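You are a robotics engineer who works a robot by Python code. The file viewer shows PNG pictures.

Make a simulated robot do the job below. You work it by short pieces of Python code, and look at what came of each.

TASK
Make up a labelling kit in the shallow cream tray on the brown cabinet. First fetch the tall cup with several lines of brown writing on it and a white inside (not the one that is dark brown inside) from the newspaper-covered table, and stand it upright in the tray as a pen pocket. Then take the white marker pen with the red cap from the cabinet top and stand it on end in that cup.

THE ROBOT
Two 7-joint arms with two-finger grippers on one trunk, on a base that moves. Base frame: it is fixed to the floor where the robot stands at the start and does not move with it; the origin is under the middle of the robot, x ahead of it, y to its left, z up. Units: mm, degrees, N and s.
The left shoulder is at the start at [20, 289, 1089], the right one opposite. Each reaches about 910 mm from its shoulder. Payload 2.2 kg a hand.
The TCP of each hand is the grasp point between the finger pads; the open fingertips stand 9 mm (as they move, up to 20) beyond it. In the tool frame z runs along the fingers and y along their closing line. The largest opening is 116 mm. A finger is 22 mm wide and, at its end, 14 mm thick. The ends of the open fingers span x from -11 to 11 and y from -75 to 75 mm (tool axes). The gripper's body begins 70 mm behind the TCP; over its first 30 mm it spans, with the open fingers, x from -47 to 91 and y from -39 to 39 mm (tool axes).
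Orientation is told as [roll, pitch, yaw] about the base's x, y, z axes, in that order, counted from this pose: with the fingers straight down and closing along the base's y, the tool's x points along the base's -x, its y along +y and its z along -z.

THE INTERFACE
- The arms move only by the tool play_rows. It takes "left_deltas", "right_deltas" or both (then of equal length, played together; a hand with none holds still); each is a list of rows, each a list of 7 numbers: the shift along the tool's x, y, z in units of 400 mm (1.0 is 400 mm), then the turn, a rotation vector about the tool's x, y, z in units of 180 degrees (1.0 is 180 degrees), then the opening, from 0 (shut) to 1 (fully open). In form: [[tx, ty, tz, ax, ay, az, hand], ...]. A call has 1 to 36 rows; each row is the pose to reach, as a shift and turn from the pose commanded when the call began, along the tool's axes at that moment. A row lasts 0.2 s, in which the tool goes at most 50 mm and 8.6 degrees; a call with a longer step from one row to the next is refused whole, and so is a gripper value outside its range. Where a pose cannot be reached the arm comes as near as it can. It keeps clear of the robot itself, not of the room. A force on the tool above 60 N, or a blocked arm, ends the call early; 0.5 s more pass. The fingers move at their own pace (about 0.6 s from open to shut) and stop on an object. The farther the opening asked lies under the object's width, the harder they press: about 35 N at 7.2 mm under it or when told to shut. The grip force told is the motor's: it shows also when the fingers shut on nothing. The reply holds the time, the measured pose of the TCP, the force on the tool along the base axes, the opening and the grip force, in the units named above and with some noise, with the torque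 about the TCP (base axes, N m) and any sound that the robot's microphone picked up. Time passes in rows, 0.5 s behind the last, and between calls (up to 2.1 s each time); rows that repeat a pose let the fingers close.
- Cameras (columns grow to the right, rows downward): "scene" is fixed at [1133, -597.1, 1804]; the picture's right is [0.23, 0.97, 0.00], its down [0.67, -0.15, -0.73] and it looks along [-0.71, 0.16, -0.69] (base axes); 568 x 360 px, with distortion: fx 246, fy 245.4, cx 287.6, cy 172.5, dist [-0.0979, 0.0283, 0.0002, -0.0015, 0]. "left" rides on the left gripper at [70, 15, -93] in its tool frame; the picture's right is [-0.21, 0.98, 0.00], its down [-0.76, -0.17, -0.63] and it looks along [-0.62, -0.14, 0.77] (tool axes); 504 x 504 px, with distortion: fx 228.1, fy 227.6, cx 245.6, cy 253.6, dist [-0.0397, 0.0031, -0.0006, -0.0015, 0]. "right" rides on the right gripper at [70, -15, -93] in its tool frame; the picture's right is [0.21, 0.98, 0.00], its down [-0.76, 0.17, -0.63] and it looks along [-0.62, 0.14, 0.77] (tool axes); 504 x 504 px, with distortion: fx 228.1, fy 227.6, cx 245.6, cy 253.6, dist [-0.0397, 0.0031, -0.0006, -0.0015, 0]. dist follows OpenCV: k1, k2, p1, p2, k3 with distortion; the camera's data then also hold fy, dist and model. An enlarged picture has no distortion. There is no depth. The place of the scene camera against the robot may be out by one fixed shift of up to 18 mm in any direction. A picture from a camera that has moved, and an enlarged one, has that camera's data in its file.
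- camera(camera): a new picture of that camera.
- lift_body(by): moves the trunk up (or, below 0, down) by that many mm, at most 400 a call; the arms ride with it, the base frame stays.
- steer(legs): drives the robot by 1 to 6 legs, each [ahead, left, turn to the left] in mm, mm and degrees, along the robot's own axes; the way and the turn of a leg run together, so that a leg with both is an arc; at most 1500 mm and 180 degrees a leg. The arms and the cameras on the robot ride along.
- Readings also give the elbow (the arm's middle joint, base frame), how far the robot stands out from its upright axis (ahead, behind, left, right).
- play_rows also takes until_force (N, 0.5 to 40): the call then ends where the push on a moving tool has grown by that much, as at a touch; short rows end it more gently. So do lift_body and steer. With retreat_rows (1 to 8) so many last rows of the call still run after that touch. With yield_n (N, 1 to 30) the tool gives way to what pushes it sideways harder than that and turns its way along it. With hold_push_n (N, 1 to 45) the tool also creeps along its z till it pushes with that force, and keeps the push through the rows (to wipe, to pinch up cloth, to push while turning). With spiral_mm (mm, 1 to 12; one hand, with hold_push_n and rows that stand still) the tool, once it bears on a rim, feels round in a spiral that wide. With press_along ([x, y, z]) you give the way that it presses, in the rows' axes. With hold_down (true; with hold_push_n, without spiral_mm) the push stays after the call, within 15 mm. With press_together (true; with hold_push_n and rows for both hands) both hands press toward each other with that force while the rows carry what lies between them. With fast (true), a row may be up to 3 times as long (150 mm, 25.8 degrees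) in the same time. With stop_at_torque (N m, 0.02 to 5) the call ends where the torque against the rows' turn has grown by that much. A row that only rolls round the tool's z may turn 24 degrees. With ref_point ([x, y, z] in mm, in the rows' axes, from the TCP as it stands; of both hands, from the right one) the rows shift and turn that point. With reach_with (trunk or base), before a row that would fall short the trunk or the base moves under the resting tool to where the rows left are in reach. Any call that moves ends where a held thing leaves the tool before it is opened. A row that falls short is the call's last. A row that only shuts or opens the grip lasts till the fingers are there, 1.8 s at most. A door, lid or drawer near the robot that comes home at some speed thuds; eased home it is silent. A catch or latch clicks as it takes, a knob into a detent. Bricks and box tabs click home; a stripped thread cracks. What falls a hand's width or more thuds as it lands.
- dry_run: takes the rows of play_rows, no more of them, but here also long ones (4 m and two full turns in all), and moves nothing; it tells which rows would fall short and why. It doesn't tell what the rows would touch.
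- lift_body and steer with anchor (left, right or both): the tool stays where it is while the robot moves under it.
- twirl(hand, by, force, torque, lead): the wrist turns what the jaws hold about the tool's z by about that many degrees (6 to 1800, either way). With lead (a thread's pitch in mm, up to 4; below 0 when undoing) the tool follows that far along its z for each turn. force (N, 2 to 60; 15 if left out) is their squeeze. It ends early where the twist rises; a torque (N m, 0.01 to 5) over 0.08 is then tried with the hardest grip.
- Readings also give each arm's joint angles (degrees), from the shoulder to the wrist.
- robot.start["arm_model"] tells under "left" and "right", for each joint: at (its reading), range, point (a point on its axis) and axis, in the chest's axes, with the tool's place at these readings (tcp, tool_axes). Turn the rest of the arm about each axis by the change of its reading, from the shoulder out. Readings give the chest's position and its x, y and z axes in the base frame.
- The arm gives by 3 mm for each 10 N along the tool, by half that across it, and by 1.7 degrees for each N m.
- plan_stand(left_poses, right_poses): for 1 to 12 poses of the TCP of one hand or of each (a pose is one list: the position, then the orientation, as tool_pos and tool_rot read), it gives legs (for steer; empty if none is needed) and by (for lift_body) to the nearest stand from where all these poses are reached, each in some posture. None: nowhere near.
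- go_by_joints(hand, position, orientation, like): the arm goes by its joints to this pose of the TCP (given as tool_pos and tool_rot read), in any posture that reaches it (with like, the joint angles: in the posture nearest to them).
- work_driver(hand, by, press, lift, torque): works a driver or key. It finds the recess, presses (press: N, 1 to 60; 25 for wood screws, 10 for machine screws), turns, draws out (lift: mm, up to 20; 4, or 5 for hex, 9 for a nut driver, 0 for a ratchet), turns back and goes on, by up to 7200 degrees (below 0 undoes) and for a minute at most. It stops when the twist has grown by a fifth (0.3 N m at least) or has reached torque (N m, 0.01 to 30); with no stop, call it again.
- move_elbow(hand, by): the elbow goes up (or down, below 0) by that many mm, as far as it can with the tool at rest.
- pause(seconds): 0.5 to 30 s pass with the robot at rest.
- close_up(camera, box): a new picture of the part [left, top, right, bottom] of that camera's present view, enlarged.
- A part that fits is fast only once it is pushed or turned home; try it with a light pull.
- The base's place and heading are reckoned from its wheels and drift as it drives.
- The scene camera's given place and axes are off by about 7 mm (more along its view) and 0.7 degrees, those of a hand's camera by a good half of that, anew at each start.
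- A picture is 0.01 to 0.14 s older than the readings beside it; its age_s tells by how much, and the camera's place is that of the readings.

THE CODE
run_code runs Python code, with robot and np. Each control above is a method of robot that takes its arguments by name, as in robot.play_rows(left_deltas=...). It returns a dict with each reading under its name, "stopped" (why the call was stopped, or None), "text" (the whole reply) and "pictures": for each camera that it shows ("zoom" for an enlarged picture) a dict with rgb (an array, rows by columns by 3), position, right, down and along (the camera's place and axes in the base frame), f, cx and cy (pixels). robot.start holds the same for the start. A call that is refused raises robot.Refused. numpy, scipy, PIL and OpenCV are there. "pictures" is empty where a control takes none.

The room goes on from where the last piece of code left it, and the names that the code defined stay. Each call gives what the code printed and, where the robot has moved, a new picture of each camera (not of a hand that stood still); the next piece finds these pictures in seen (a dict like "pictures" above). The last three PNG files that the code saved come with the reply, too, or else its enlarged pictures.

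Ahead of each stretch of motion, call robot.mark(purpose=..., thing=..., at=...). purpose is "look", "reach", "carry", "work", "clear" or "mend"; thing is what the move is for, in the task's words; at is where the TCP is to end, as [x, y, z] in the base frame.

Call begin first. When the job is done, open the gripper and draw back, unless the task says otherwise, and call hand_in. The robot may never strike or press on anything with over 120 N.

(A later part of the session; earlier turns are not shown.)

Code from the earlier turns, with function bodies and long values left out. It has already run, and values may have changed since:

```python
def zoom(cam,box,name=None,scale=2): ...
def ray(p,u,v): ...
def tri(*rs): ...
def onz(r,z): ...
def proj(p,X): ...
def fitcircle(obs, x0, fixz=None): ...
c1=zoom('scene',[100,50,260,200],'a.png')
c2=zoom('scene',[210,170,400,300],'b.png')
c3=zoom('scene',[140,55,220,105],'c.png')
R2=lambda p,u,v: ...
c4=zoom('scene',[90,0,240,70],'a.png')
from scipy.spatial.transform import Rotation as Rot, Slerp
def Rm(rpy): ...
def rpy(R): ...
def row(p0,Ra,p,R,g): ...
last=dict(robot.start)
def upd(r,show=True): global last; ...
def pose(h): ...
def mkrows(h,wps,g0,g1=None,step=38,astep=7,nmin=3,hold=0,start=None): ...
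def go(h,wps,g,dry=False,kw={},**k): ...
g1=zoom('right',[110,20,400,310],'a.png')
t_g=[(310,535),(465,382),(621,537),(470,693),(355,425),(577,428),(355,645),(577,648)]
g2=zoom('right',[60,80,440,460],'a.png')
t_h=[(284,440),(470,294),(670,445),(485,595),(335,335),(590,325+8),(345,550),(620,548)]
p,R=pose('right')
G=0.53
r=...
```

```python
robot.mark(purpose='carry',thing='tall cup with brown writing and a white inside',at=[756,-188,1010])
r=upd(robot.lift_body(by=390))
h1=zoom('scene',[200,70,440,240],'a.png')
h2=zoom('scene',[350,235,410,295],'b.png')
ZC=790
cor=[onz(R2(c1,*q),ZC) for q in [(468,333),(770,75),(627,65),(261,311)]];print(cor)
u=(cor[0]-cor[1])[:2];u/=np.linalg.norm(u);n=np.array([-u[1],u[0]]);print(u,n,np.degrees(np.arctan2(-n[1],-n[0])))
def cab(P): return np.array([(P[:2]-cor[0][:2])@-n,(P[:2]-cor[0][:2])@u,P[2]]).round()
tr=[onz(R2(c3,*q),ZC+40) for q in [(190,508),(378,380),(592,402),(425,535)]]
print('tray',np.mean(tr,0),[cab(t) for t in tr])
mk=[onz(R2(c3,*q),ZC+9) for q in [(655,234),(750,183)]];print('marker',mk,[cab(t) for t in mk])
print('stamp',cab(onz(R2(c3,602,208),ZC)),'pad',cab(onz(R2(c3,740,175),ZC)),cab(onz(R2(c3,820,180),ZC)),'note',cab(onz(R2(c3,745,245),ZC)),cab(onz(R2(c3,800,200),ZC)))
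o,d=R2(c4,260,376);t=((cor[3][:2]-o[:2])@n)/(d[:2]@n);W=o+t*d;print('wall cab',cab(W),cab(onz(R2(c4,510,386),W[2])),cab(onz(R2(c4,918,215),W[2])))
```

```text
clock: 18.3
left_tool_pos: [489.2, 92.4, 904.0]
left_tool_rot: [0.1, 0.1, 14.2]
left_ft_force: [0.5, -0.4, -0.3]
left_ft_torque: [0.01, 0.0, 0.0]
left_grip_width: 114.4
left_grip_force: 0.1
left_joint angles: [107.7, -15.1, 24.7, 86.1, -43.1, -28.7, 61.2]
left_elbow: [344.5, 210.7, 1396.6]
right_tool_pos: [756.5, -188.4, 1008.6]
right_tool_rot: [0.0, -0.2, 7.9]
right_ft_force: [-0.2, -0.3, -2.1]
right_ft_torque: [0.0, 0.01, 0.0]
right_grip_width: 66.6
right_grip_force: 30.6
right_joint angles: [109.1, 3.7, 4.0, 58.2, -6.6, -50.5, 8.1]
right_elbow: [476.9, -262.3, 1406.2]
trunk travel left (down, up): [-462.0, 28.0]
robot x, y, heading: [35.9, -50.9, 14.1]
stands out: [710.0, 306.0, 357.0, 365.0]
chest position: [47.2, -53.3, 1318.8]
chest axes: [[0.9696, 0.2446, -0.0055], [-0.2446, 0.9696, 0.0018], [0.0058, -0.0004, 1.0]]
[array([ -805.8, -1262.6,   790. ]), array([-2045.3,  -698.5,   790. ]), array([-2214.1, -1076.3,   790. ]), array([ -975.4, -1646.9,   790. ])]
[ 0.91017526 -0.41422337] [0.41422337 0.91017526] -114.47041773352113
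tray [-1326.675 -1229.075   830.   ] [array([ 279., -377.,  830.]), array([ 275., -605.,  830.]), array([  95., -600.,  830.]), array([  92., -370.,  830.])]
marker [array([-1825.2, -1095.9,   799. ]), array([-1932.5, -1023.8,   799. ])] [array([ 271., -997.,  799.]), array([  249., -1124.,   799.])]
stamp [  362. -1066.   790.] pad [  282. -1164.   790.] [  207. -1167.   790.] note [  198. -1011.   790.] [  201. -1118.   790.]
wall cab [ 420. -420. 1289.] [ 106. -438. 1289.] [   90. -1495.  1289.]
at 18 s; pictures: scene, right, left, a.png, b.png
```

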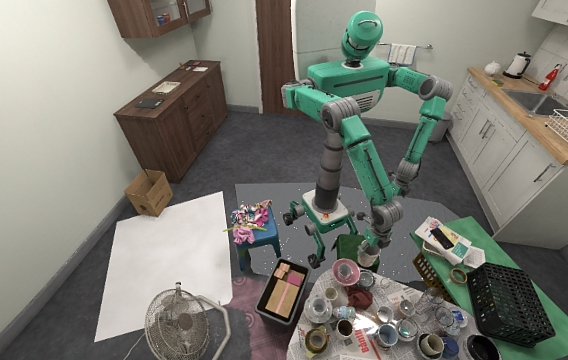

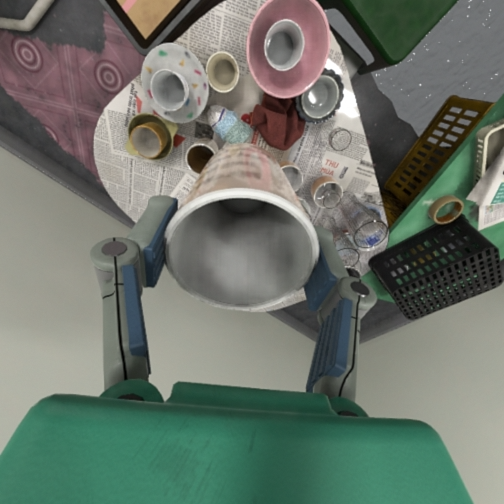

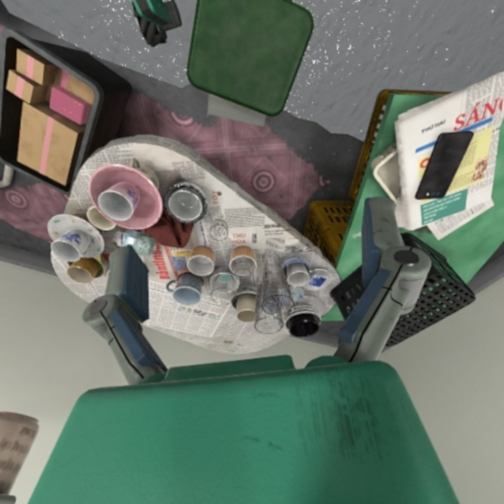

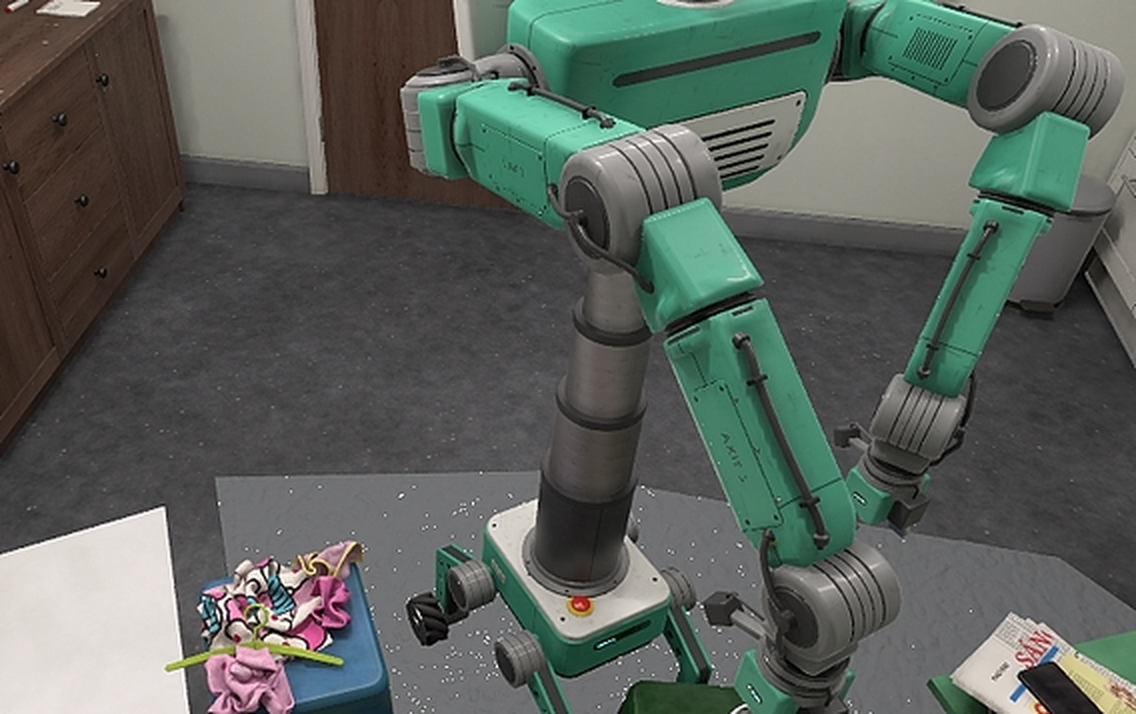

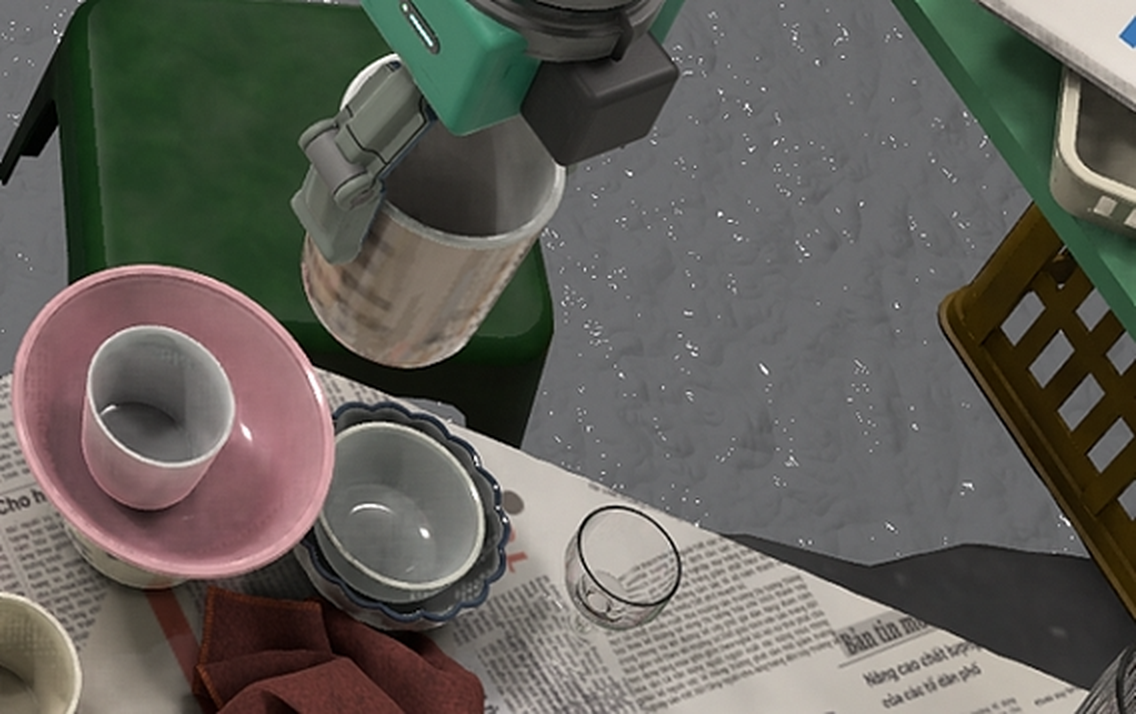

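```python
def leg(a,b):
    th=np.radians(b[2]-a[2]); h=np.radians(a[2])+th/2
    D=np.array(b[:2])-np.array(a[:2]); k=1 if abs(th)<1e-6 else (th/2)/np.sin(th/2)
    return [float(k*(D[0]*np.cos(h)+D[1]*np.sin(h))),float(k*(-D[0]*np.sin(h)+D[1]*np.cos(h))),float(b[2]-a[2])]
a=last['robot x, y, heading']; m=[-468,-170,14.1]; b=[-1222,-184,-79.5]
legs=[leg(a,m),leg(m,b)];print(legs)
robot.mark(purpose='carry',thing='tall cup with brown writing, to the cream tray',at=[-1405,-894,1008])
r=upd(robot.steer(legs=legs))
i1=zoom('scene',[110,0,300,190],'a.png')
i2=zoom('right',[0,100,504,420],'b.png')
```

```text
[[-517.7330564056991, 7.2458474185634, 0.0], [-702.4856038432054, -469.6293230208954, -93.6]]
clock: 25.9
left_tool_pos: [-1075.1, -651.8, 902.9]
left_tool_rot: [0.1, 0.1, -77.5]
left_ft_force: [0.3, -0.9, -0.4]
left_ft_torque: [0.0, 0.0, -0.03]
left_grip_width: 114.4
left_grip_force: 0.2
left_joint angles: [107.8, -15.1, 24.8, 86.1, -43.1, -28.7, 61.3]
left_elbow: [-952.4, -510.3, 1398.2]
right_tool_pos: [-1362.9, -909.4, 1008.1]
right_tool_rot: [0.0, -0.3, -83.7]
right_ft_force: [0.1, 0.2, -2.3]
right_ft_torque: [-0.03, -0.03, 0.0]
right_grip_width: 66.6
right_grip_force: 31.3
right_joint angles: [109.1, 3.7, 4.0, 58.2, -6.6, -50.5, 8.1]
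right_elbow: [-1430.9, -629.0, 1407.6]
trunk travel left (down, up): [-461.0, 29.0]
robot x, y, heading: [-1203.1, -194.5, -77.4]
stands out: [710.0, 309.0, 356.0, 366.0]
chest position: [-1208.9, -204.2, 1317.0]
chest axes: [[0.2155, -0.9765, -0.0056], [0.9765, 0.2155, 0.0019], [-0.0006, -0.0059, 1.0]]
cut short: leg 2
at 26 s; pictures: scene, right, left, a.png, b.png
```

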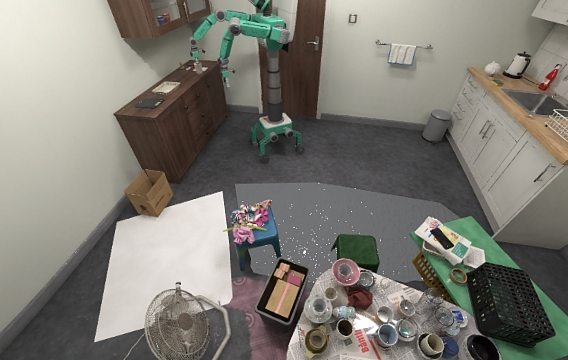

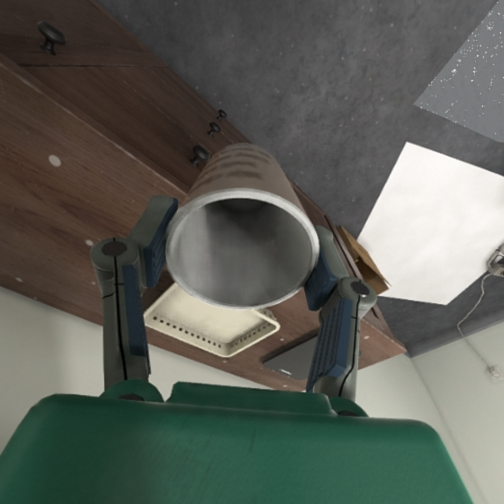

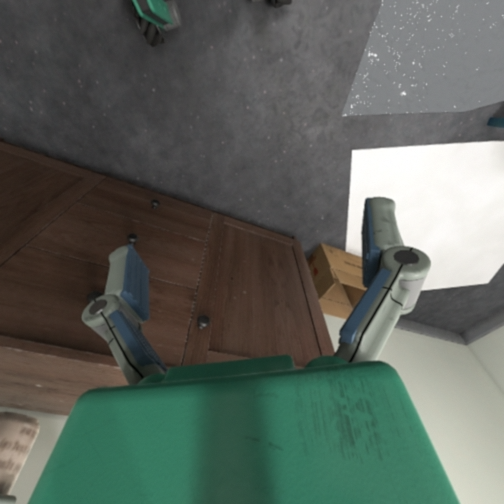

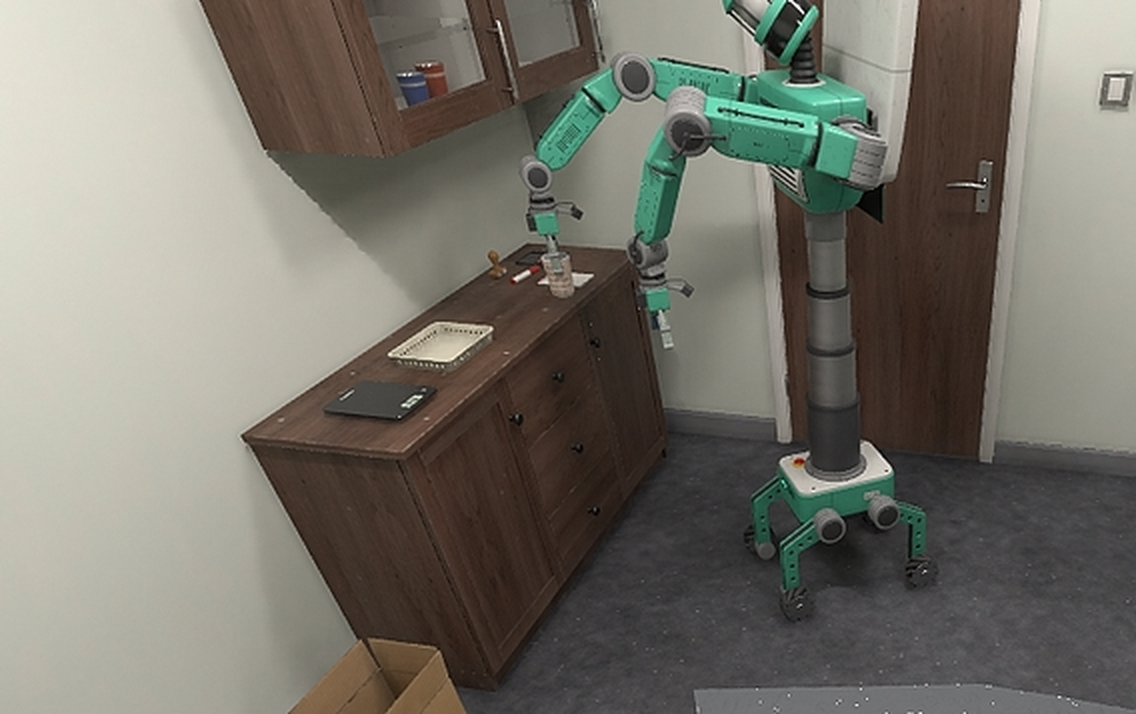

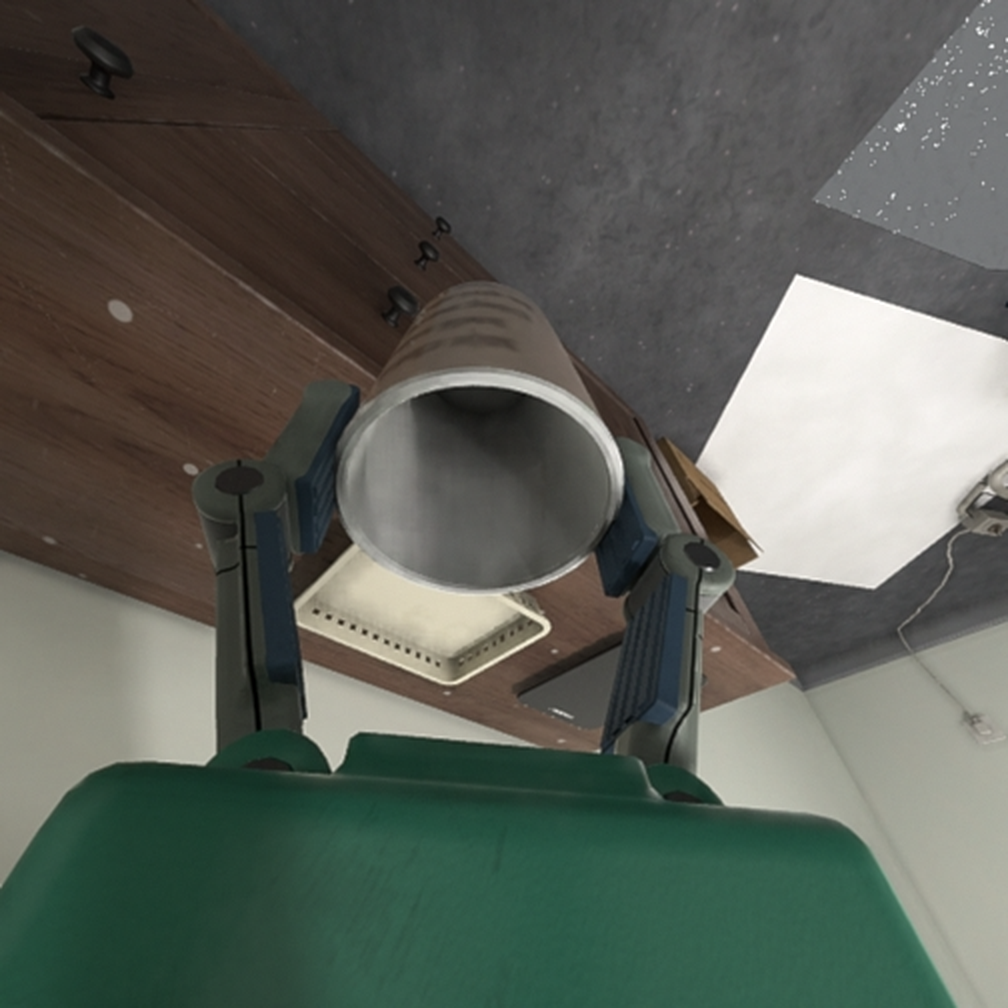

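```python
print(r['stopped'],[k for k in r])
j1=zoom('scene',[140,20,240,100],'a.png')
j2=zoom('right',[130,260,330,400],'b.png')
j3=zoom('left',[0,300,204,504],'c.png')
p,R=pose('right')
print(2*proj(j1,[p+[0,0,15],p+[0,0,-89],p+[0,0,207],j2['position']]))
print('spot',tri(R2(c3,778,338),R2(i2,120,311)),tri(R2(c3,606,365),R2(i2,190,469)),tri(R2(c3,445,310),R2(i2,49,541)))
print('corner',tri(R2(c1,261,311),R2(i2,795,678)))
print('sheet',onz(R2(i2,797,275),0),'grey',onz(R2(i2,815,201),0),onz(R2(c2,192,73),0))
```

```text
None ['stopped', 'text', 'clock', 'left_tool_pos', 'left_tool_rot', 'left_ft_force', 'left_ft_torque', 'left_grip_width', 'left_grip_force', 'left_joint angles', 'left_elbow', 'right_tool_pos', 'right_tool_rot', 'right_ft_force', 'right_ft_torque', 'right_grip_width', 'right_grip_force', 'right_joint angles', 'right_elbow', 'trunk travel left (down, up)', 'robot x, y, heading', 'stands out', 'chest position', 'chest axes', 'cut short', 'pictures']
[[629.43070726 387.60407895]
 [652.68866727 479.84713601]
 [582.3925228  201.04661939]
 [675.77148217 303.49605959]]
spot (array([-1590.3,  -995.1,   797. ]), [11.0, 11.0]) (array([-1553.4, -1120.3,   803.2]), [9.9, 9.9]) (array([-1685.4, -1252.4,   809.8]), [9.7, 9.7])
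corner (array([ -665.4, -1419.4,   841.5]), [121.6, 121.6])
sheet [-606.1 -838.9    0. ] grey [-680.5 -710.     0. ] [-692.7 -726.3   -0. ]
at 26 s; pictures: a.png, b.png, c.png
```

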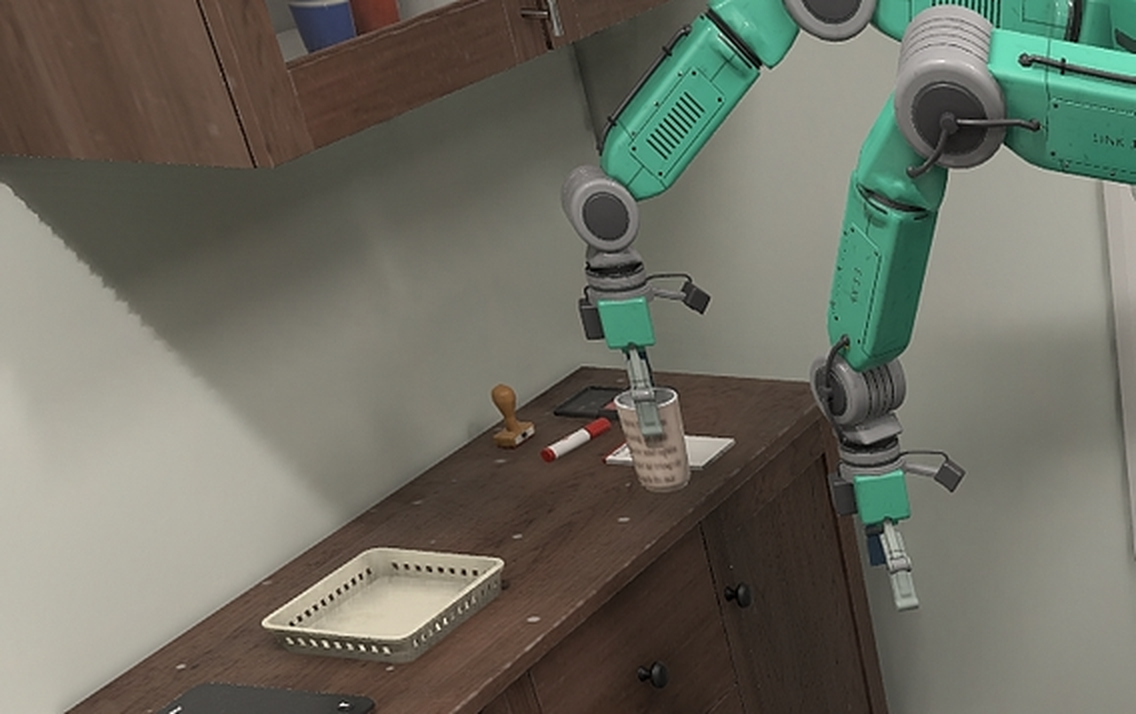

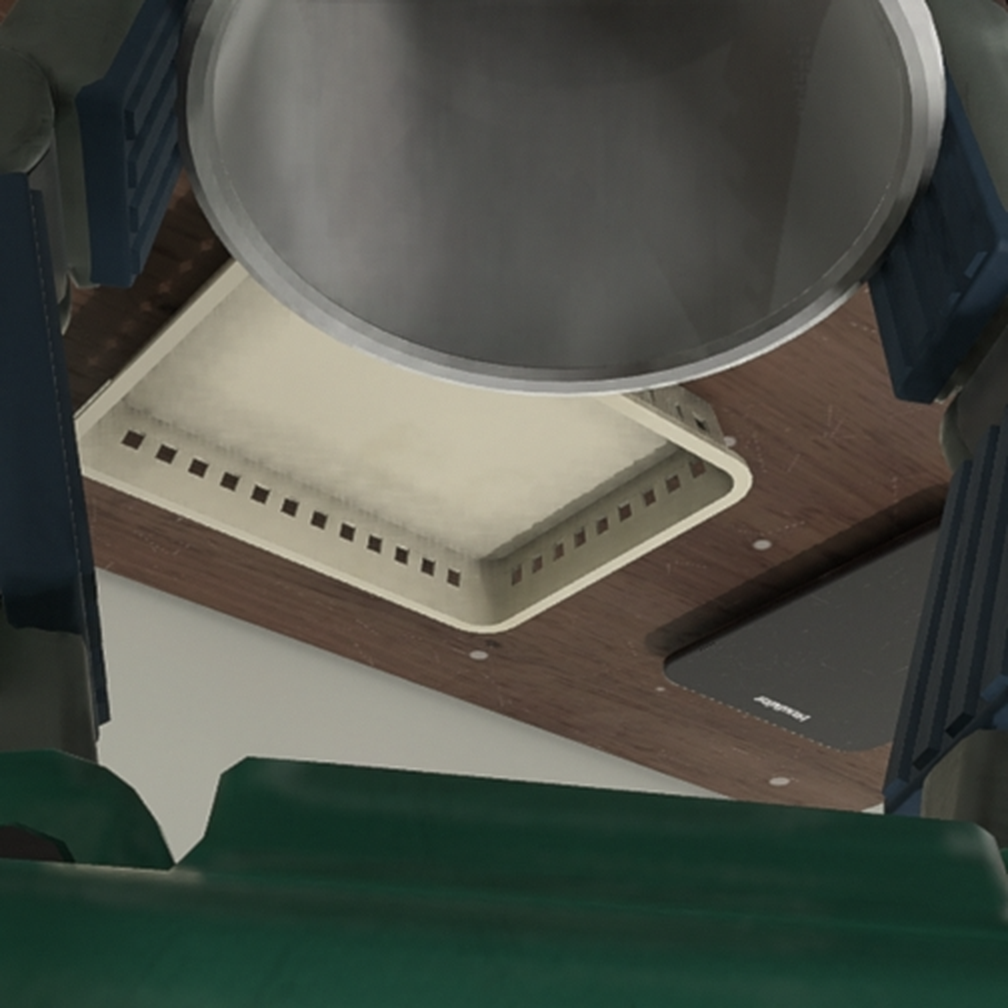

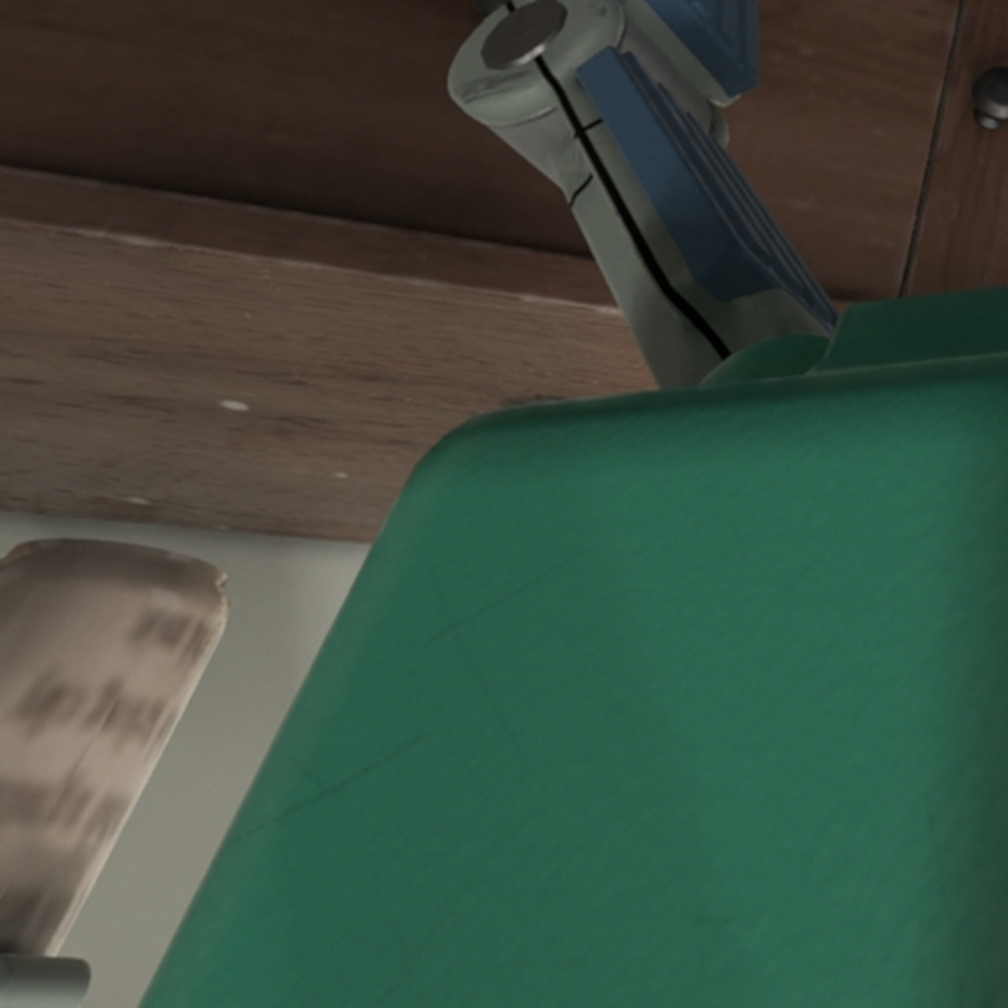

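```python
p,R=pose('right')
o,d=R2(j1,647,399); dt=p+[0,0,15]-o; dt/=np.linalg.norm(dt)
Rc=Rot.from_rotvec(np.cross(d,dt)).as_matrix()
def RS(pp,u,v):
    o,d=R2(pp,u,v); return o,Rc@d
print('spot',tri(RS(c3,778,338),R2(i2,120,311)),tri(RS(c3,606,365),R2(i2,190,469),R2(j3,234,405)),tri(RS(c3,445,310),R2(i2,49,541)))
print('hand-hand',tri(R2(i2,190,469),R2(j3,234,405)))
print(tri(RS(c3,402,578),R2(j2,729,442)),tri(RS(c3,63,575),R2(j2,478,655)))
print('corner',tri(RS(c1,468,333),R2(i2,795,678)))
print('tray corners',tri(RS(c3,420,533),R2(j2,750,482)),tri(RS(c3,196,507),R2(j2,483,633)))
ZC=812
cor=[onz(RS(c1,*q),ZC) for q in [(468,333),(770,75),(627,65),(261,311)]];print(cor)
u=(cor[0]-cor[1])[:2];u/=np.linalg.norm(u);n=np.array([-u[1],u[0]]);print(u,n,np.degrees(np.arctan2(-n[1],-n[0])))
U=u.copy();N=n.copy();C0=cor[0].copy()
def cab(P): P=np.array(P,float); return np.array([(P[:2]-C0[:2])@-N,(P[:2]-C0[:2])@U,P[2]]).round()
def wor(dp,l,z): return np.r_[C0[:2]-dp*N+l*U,z]
tr=[onz(RS(c3,*q),ZC+40) for q in [(190,508),(378,380),(592,402),(425,535)]]
print('tray',np.mean(tr,0),[cab(t) for t in tr])
print('tray by hand',[cab(onz(R2(j2,*q),ZC+40)) for q in [(760,482),(483,640),(50,455)]])
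mk=[onz(RS(c3,*q),ZC+9) for q in [(655,234),(750,183)]];print('marker',mk,[cab(t) for t in mk])
o,d=RS(c4,260,376);t=((cor[3][:2]-o[:2])@n)/(d[:2]@n);W=o+t*d;print('wall cab',cab(W),cab(onz(RS(c4,510,386),W[2])),cab(onz(RS(c4,918,215),W[2])),cab(onz(RS(c4,752,283),W[2])))
print('tcp',cab(p),'robot',cab(last['robot x, y, heading']),'left',cab(last['left_tool_pos']))
```

```text
spot (array([-1588.6, -1002.9,   806.6]), [0.5, 0.5]) (array([-1555.9, -1133.6,   803.8]), [5.4, 2.7, 7.5]) (array([-1696.2, -1269. ,   811.4]), [1.2, 1.2])
hand-hand (array([-1563.8, -1146.5,   793. ]), [2.4, 2.4])
(array([-1184.2, -1231.5,   809.4]), [4.4, 4.4]) (array([-1237.3, -1463.8,   811. ]), [4.9, 4.9])
corner (array([ -780. , -1263.1,   810.4]), [5.8, 5.8])
tray corners (array([-1186.3, -1211.1,   840.5]), [2.7, 2.7]) (array([-1257.7, -1369. ,   843.4]), [3.4, 3.4])
[array([ -785.7, -1268.8,   812. ]), array([-2029.8,  -718.5,   812. ]), array([-2201.1, -1095.8,   812. ]), array([ -954.9, -1651.7,   812. ])]
[ 0.91452854 -0.40452139] [0.40452139 0.91452854] -113.86113814437485
tray [-1306.1  -1239.85   852.  ] [array([ 277., -378.,  852.]), array([ 274., -606.,  852.]), array([  94., -598.,  852.]), array([  91., -369.,  852.])]
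tray by hand [array([  92., -404.,  852.]), array([ 267., -401.,  852.]), array([ 264., -619.,  852.])]
marker [array([-1808.2, -1112. ,   821. ]), array([-1916.3, -1041.1,   821. ])] [array([ 270., -999.,  821.]), array([  249., -1126.,   821.])]
wall cab [ 419. -423. 1307.] [ 103. -435. 1307.] [   93. -1503.  1307.] [ 103. -990. 1307.]
tcp [ -95. -673. 1008.] robot [-814. -816.  -77.] left [-447. -514.  903.]
at 26 s; pictures: none, as the robot has not moved
```

```python
CUP=wor(188,-520,887)
robot.mark(purpose='carry',thing='tall cup with brown writing, to the cream tray',at=[float(v) for v in CUP])
r=upd(robot.lift_body(by=-270,anchor='right'))
p,R=pose('right');print(cab(p))
yw=last['right_tool_rot'][2]
if r['stopped'] is None:
    r=go('right',[(wor(-118,-666,948),Rm([0,0,yw]))],G,step=25)
k1=zoom('scene',[140,20,260,110],'a.png')
```

```text
clock: 30.4
left_tool_pos: [-1074.0, -650.6, 632.5]
left_tool_rot: [0.1, 0.1, -77.5]
left_ft_force: [0.3, -0.2, 0.5]
left_ft_torque: [-0.01, -0.01, -0.03]
left_grip_width: 114.4
left_grip_force: 0.1
left_joint angles: [107.6, -14.9, 25.0, 85.7, -43.3, -29.1, 61.1]
left_elbow: [-954.2, -508.1, 1123.8]
right_tool_pos: [-1363.3, -907.6, 1008.7]
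right_tool_rot: [0.0, -0.3, -83.7]
right_ft_force: [-0.1, -0.3, -0.9]
right_ft_torque: [0.01, 0.01, 0.02]
right_grip_width: 66.6
right_grip_force: 30.3
right_joint angles: [129.9, 3.4, 4.2, 51.5, -5.7, -78.0, 7.4]
right_elbow: [-1440.3, -573.1, 1259.3]
trunk travel left (down, up): [-191.0, 299.0]
robot x, y, heading: [-1202.9, -194.5, -77.3]
stands out: [710.0, 309.0, 357.0, 363.0]
chest position: [-1206.8, -202.2, 1047.3]
chest axes: [[0.2156, -0.9765, -0.0054], [0.9765, 0.2156, 0.0017], [-0.0005, -0.0056, 1.0]]
[ -97. -674. 1009.]
clock: 32.4
left_tool_pos: [-1073.9, -650.6, 632.4]
left_tool_rot: [0.1, 0.1, -77.5]
left_ft_force: [-0.1, -1.0, -0.5]
left_ft_torque: [-0.02, 0.01, 0.01]
left_grip_width: 114.4
left_grip_force: 0.0
left_joint angles: [107.5, -14.9, 24.9, 85.7, -43.3, -29.0, 61.1]
left_elbow: [-954.2, -508.1, 1123.8]
right_tool_pos: [-1346.9, -892.6, 947.9]
right_tool_rot: [0.0, -0.3, -83.7]
right_ft_force: [-0.3, 0.5, -2.4]
right_ft_torque: [0.02, -0.02, 0.01]
right_grip_width: 66.6
right_grip_force: 30.8
right_joint angles: [129.7, 2.2, 4.4, 61.9, -5.3, -67.5, 9.3]
right_elbow: [-1429.3, -576.0, 1254.7]
right joints allow a turn about the tool's z of: [180.0, -200.0]
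trunk travel left (down, up): [-191.0, 299.0]
robot x, y, heading: [-1202.9, -194.5, -77.3]
stands out: [698.0, 309.0, 357.0, 355.0]
chest position: [-1206.7, -202.1, 1047.4]
chest axes: [[0.2156, -0.9765, -0.0053], [0.9765, 0.2156, 0.0016], [-0.0004, -0.0055, 1.0]]
at 32 s; pictures: scene, right, left, a.png
```

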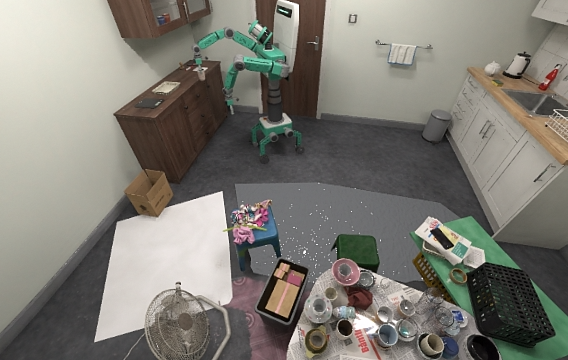

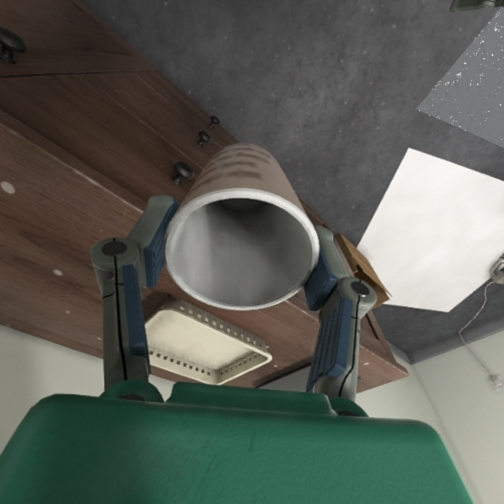

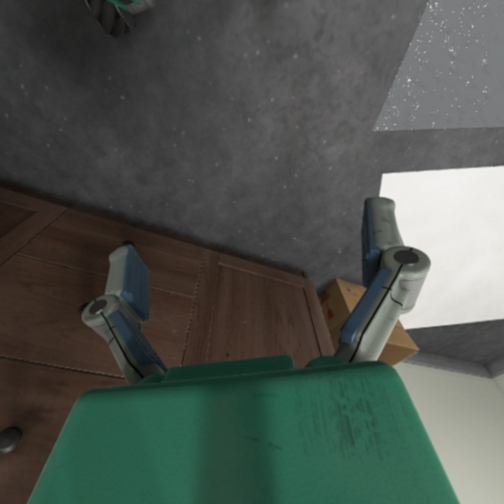

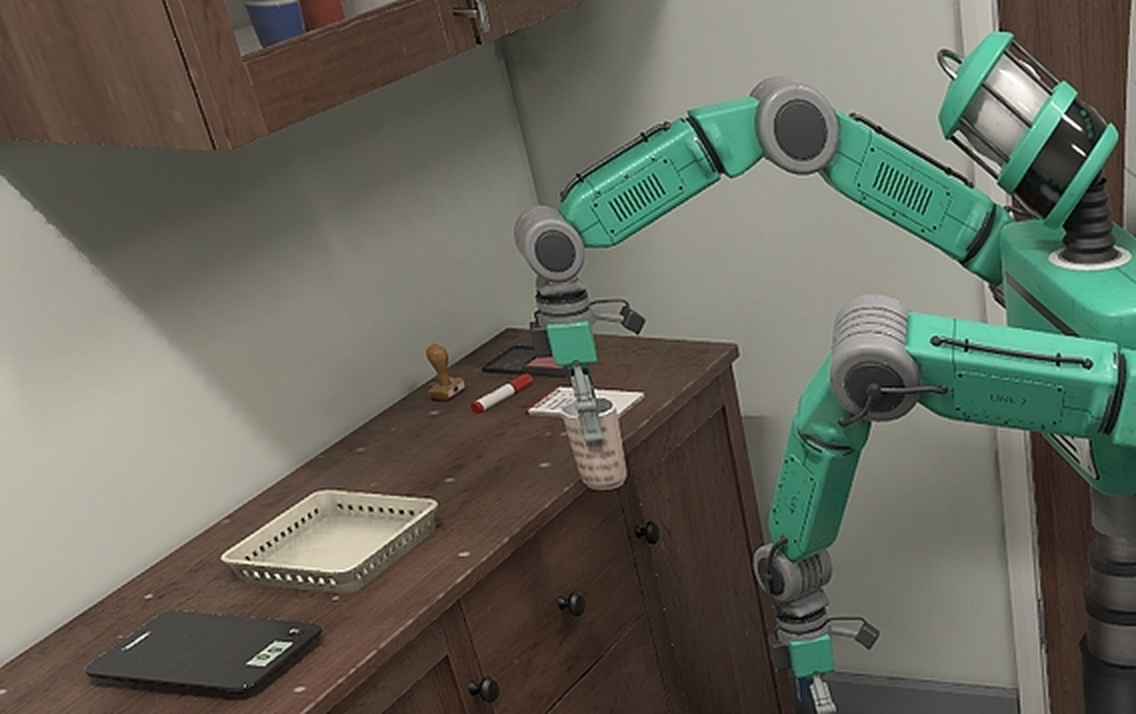

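```python
p,R=pose('right');el=np.array(last['right_elbow'])
ad=(el-p)[:2];ad/=np.linalg.norm(ad);an=np.array([-ad[1],ad[0]])
for q in [(540,206),(600,160),(665,122),(790,78),(603,481),(590,407)]:
    o,d=RS(k1,*q);t=((p[:2]-o[:2])@an)/(d[:2]@an);X=o+t*d;print(q,round((X-p)[:2]@ad),round(X[2]))
k2=zoom('right',[130,270,300,410],'b.png')
k3=zoom('right',[0,150,170,340],'c.png')
```

```text
(540, 206) -1 1202
(600, 160) 81 1243
(665, 122) 167 1274
(790, 78) 329 1305
(603, 481) -6 869
(590, 407) 0 965
at 32 s; pictures: b.png, c.png
```

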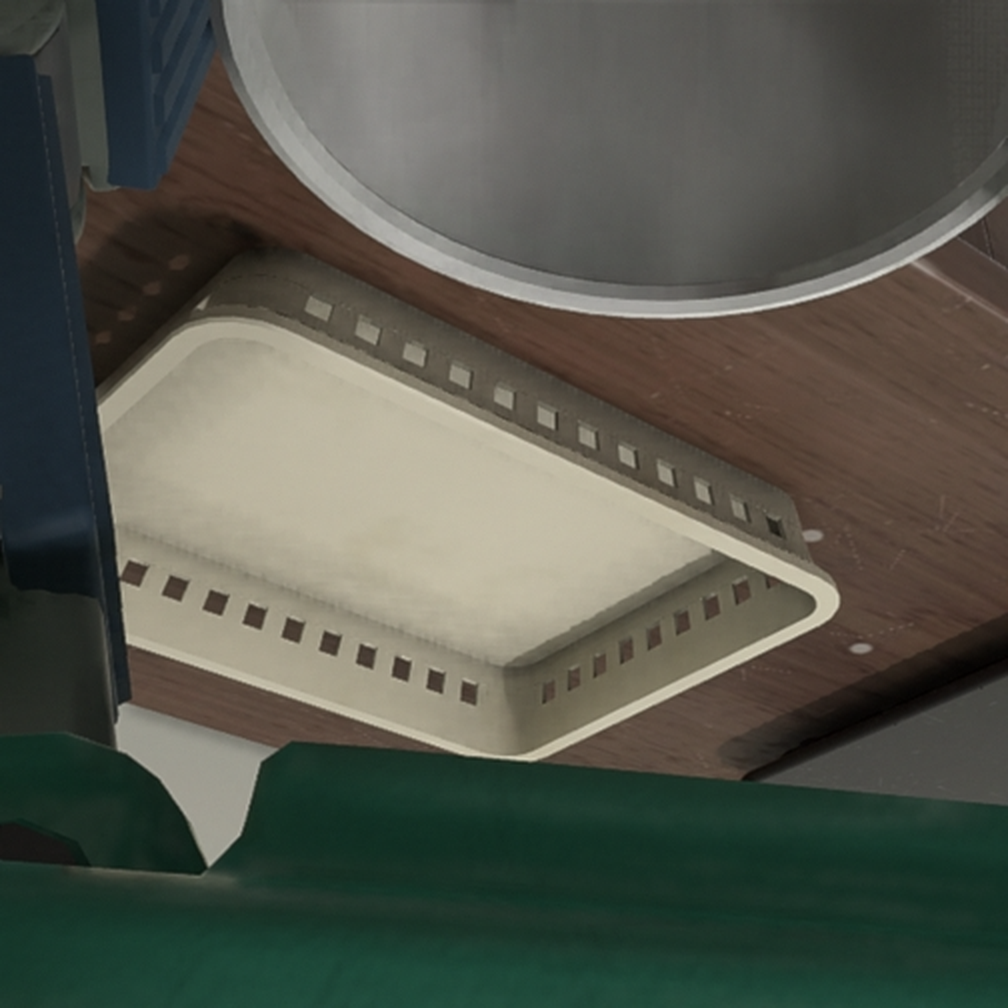

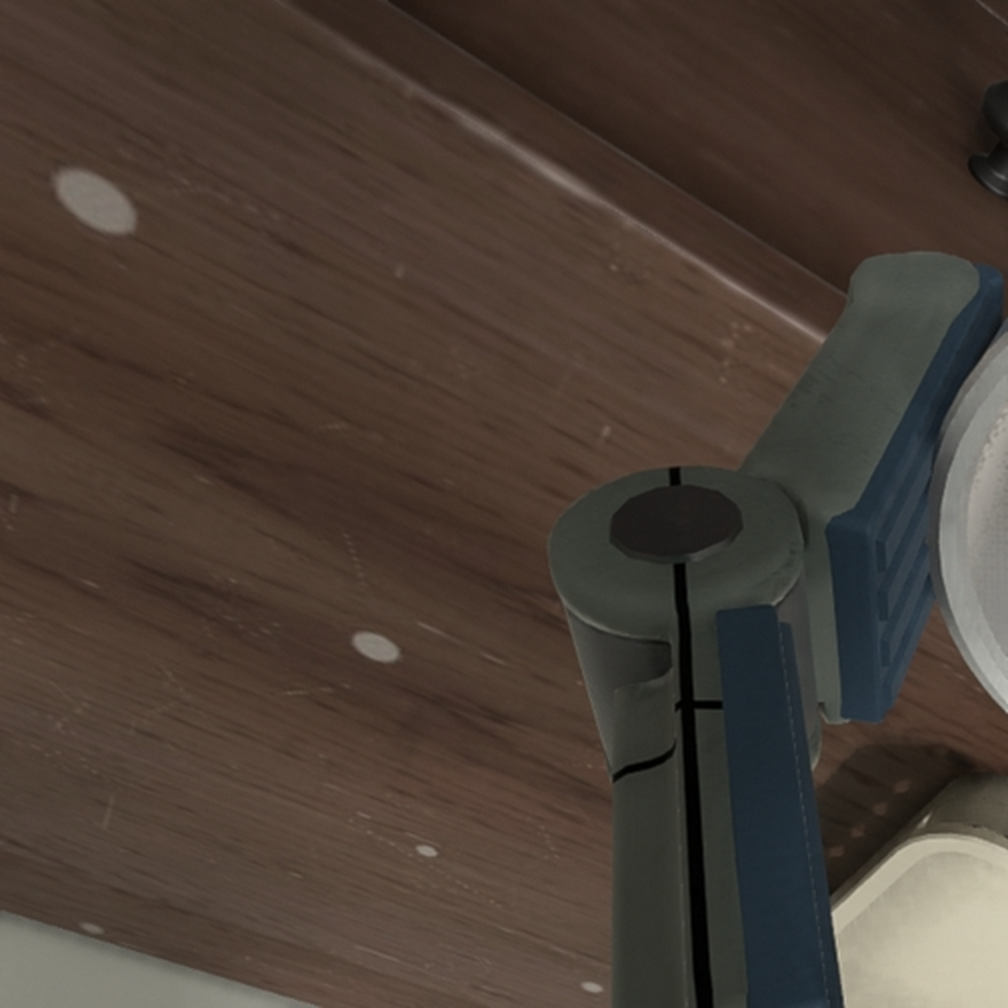

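```python
print(tri(R2(k3,96,202),R2(i2,120,311)),tri(R2(k3,376,647),R2(i2,190,469)))
print(tri(R2(k2,861,649),R2(j2,762,545)),tri(R2(k2,812,536),R2(j2,729,442)))
print('rim',tri(R2(k2,839,600),R2(j2,752,481)),tri(R2(k2,222,316),RS(c3,583,403)),tri(R2(k2,839,600),RS(c3,420,533)))
for z in (840,845): print([cab(onz(R2(k2,*q),z)) for q in [(215,300),(860,597),(512,768)]])
print('front edge',[cab(onz(R2(k3,*q),806)) for q in [(410,90),(820,335)]])
```

```text
(array([-1591.1, -1003.6,   803.3]), [0.7, 0.7]) (array([-1560.6, -1135.5,   801.5]), [0.5, 0.5])
(array([-1131.8, -1307. ,   804. ]), [0.5, 0.5]) (array([-1183.8, -1230. ,   804.9]), [0.9, 0.9])
rim (array([-1184.6, -1211.4,   836.2]), [0.7, 0.7]) (array([-1392.8, -1122. ,   840.3]), [3.6, 3.6]) (array([-1186.8, -1211.3,   839.6]), [3.2, 3.2])
[array([ 101., -621.,  840.]), array([  98., -391.,  840.]), array([ 282., -389.,  840.])]
[array([  94., -623.,  845.]), array([  91., -399.,  845.]), array([ 270., -397.,  845.])]
front edge [array([  10., -801.,  806.]), array([   6., -715.,  806.])]
at 32 s; pictures: none, as the robot has not moved
```

```python
p,R=pose('right');a=last['robot x, y, heading']
CUP=wor(190,-518,886)
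D=CUP[:2]-p[:2]
robot.mark(purpose='carry',thing='tall cup with brown writing, into the cream tray',at=[float(v) for v in CUP])
l=leg(a,[a[0]+D[0],a[1]+D[1],a[2]]);print(l)
r=upd(robot.steer(legs=[l]))
print(cab(last['right_tool_pos']))
m1=zoom('scene',[130,20,250,115],'a.png')
m2=zoom('right',[0,0,504,420],'b.png')
```

```text
[334.42355615128923, -64.48423208504101, 0.0]
clock: 35.1
left_tool_pos: [-1066.4, -986.2, 633.1]
left_tool_rot: [0.1, 0.1, -77.5]
left_ft_force: [0.5, 0.2, 0.5]
left_ft_torque: [0.01, -0.01, 0.02]
left_grip_width: 114.4
left_grip_force: 0.0
left_joint angles: [107.6, -15.0, 24.9, 85.9, -43.3, -28.9, 61.2]
left_elbow: [-941.8, -843.6, 1125.6]
right_tool_pos: [-1339.2, -1227.5, 948.4]
right_tool_rot: [0.2, 0.1, -83.6]
right_ft_force: [0.0, -0.3, -1.1]
right_ft_torque: [0.0, -0.02, 0.01]
right_grip_width: 66.6
right_grip_force: 30.3
right_joint angles: [129.6, 2.3, 4.5, 61.5, -5.2, -68.0, 9.2]
right_elbow: [-1423.4, -910.5, 1256.6]
trunk travel left (down, up): [-192.0, 298.0]
robot x, y, heading: [-1199.3, -531.7, -77.4]
stands out: [698.0, 307.0, 357.0, 356.0]
chest position: [-1199.9, -536.5, 1047.7]
chest axes: [[0.2169, -0.9762, -0.0052], [0.9762, 0.2169, 0.0016], [-0.0004, -0.0054, 1.0]]
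[ 186. -523.  948.]
at 35 s; pictures: scene, right, left, a.png, b.png
```

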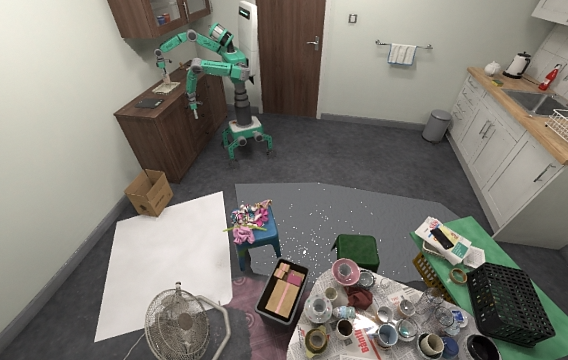

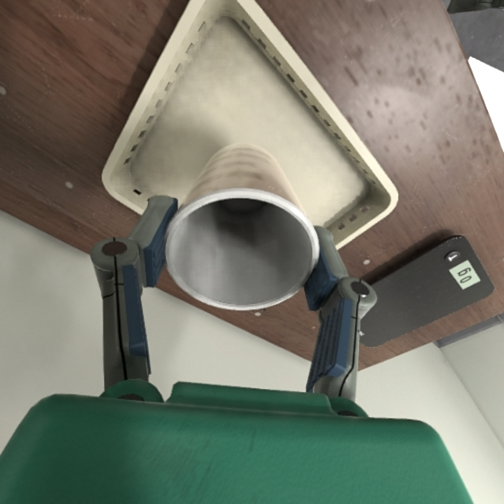

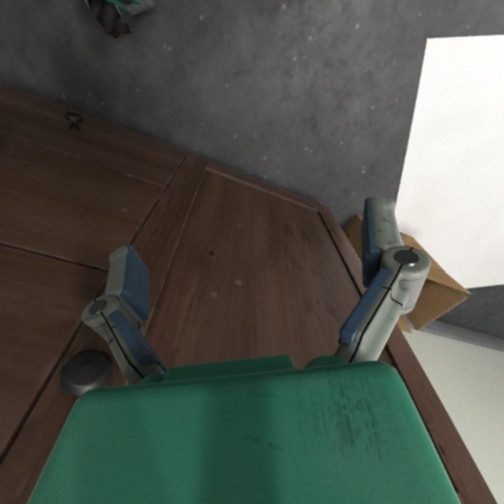

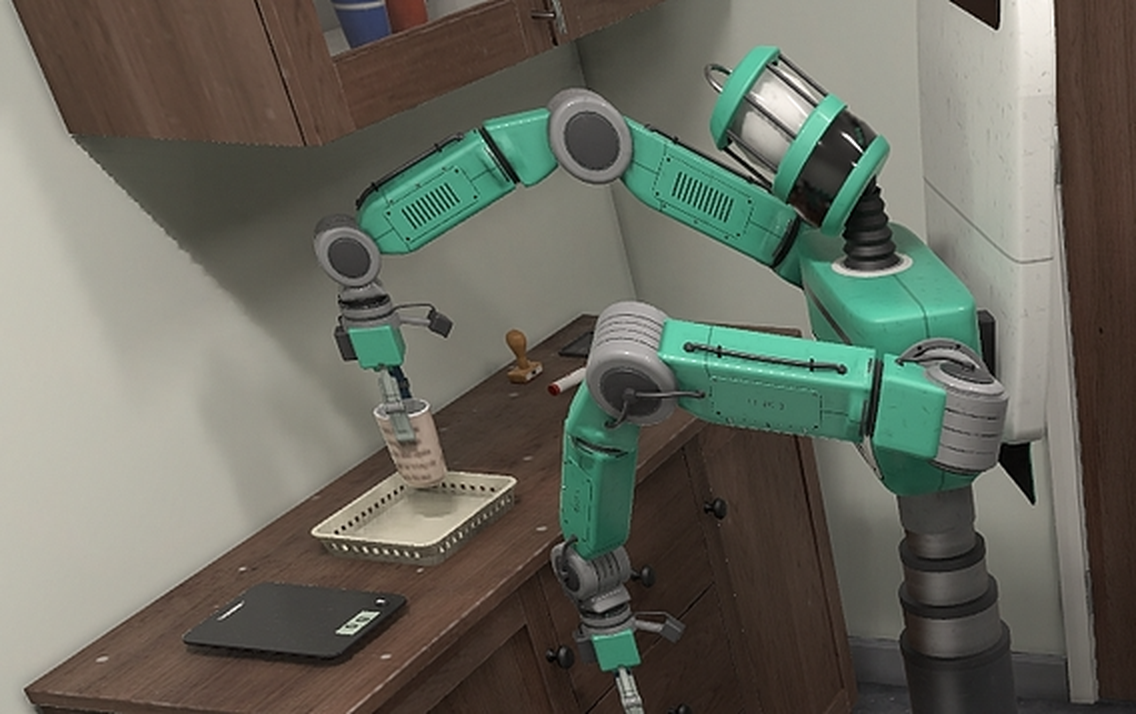

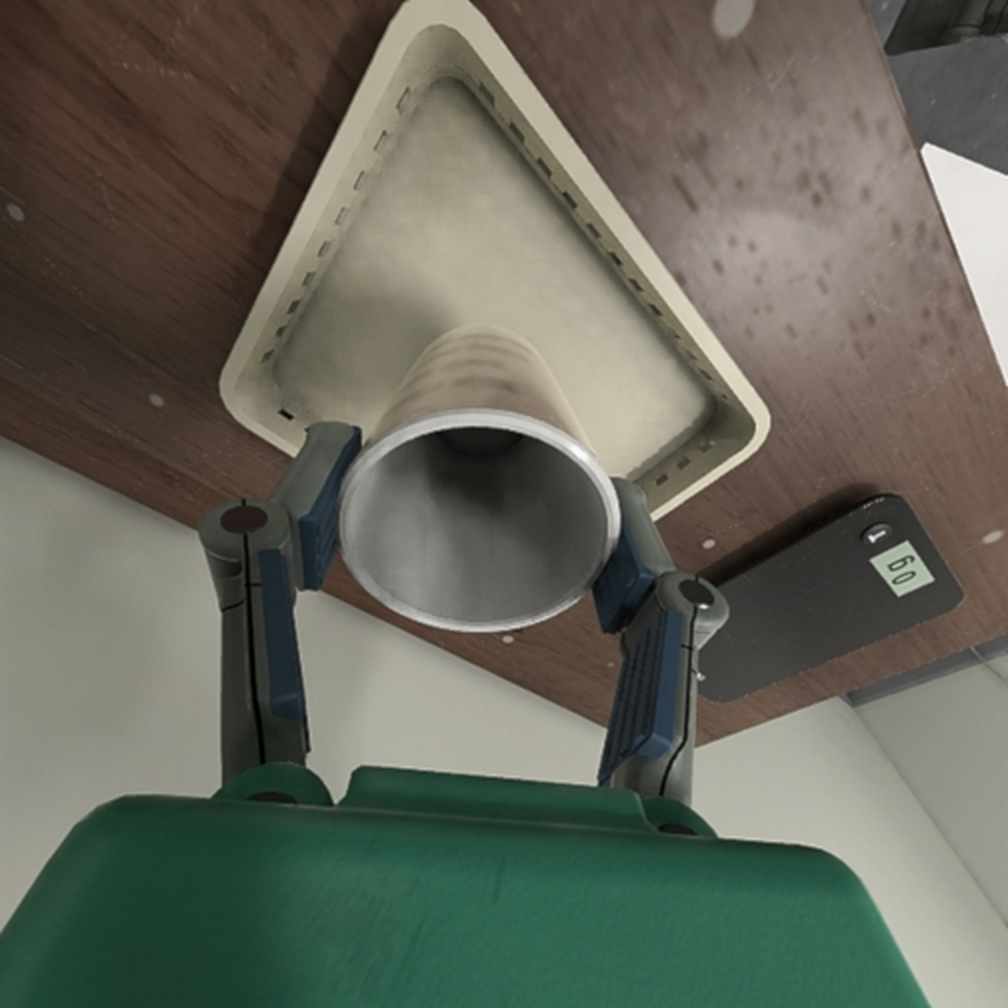

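```python
print([cab(onz(R2(m2,*q),838)) for q in [(440,-25),(212,390),(780,420)]])
p,R=pose('right')
Rp=Rm([0,0,-83.6])
zs_=[944,939,934,929,924,919,914,909,904,899,895,892,890,888,886,884,882,880,878,876,874]
rows=[[float(v) for v in row(p,R,[p[0],p[1],z],Rp,G)] for z in zs_]
robot.mark(purpose='carry',thing='tall cup with brown writing, into the cream tray',at=[float(p[0]),float(p[1]),886.])
r=upd(robot.play_rows(right_deltas=rows,until_force=4))
m3=zoom('scene',[145,65,195,105],'a.png')
```

```text
[array([ 103., -614.,  838.]), array([ 280., -618.,  838.]), array([  95., -392.,  838.])]
clock: 38.4
left_tool_pos: [-1066.4, -986.2, 633.0]
left_tool_rot: [0.1, 0.1, -77.5]
left_ft_force: [-0.6, -0.4, -1.6]
left_ft_torque: [-0.04, 0.0, 0.04]
left_grip_width: 114.4
left_grip_force: 0.1
left_joint angles: [107.6, -15.0, 24.9, 85.8, -43.3, -29.0, 61.2]
left_elbow: [-942.7, -846.5, 1126.6]
right_tool_pos: [-1339.1, -1227.3, 892.1]
right_tool_rot: [0.2, 0.1, -83.6]
right_ft_force: [0.5, -0.6, 1.1]
right_ft_torque: [0.0, 0.01, 0.01]
right_grip_width: 66.6
right_grip_force: 31.1
right_joint angles: [125.9, 2.2, 4.2, 64.4, -5.3, -61.4, 9.4]
right_elbow: [-1423.1, -925.3, 1237.1]
right joints allow a turn about the tool's z of: [190.0, -200.0]
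trunk travel left (down, up): [-192.0, 298.0]
robot x, y, heading: [-1199.3, -531.6, -77.4]
stands out: [697.0, 307.0, 357.0, 355.0]
chest position: [-1199.7, -536.3, 1047.7]
chest axes: [[0.2169, -0.9762, -0.0052], [0.9762, 0.2169, 0.0014], [-0.0003, -0.0053, 1.0]]
stopped in row 14 (right hand): the force on the tool changed by as much as was asked; the commanded pose now lies on the row's line, as far along as the tool got
at 38 s; pictures: scene, right, a.png
```

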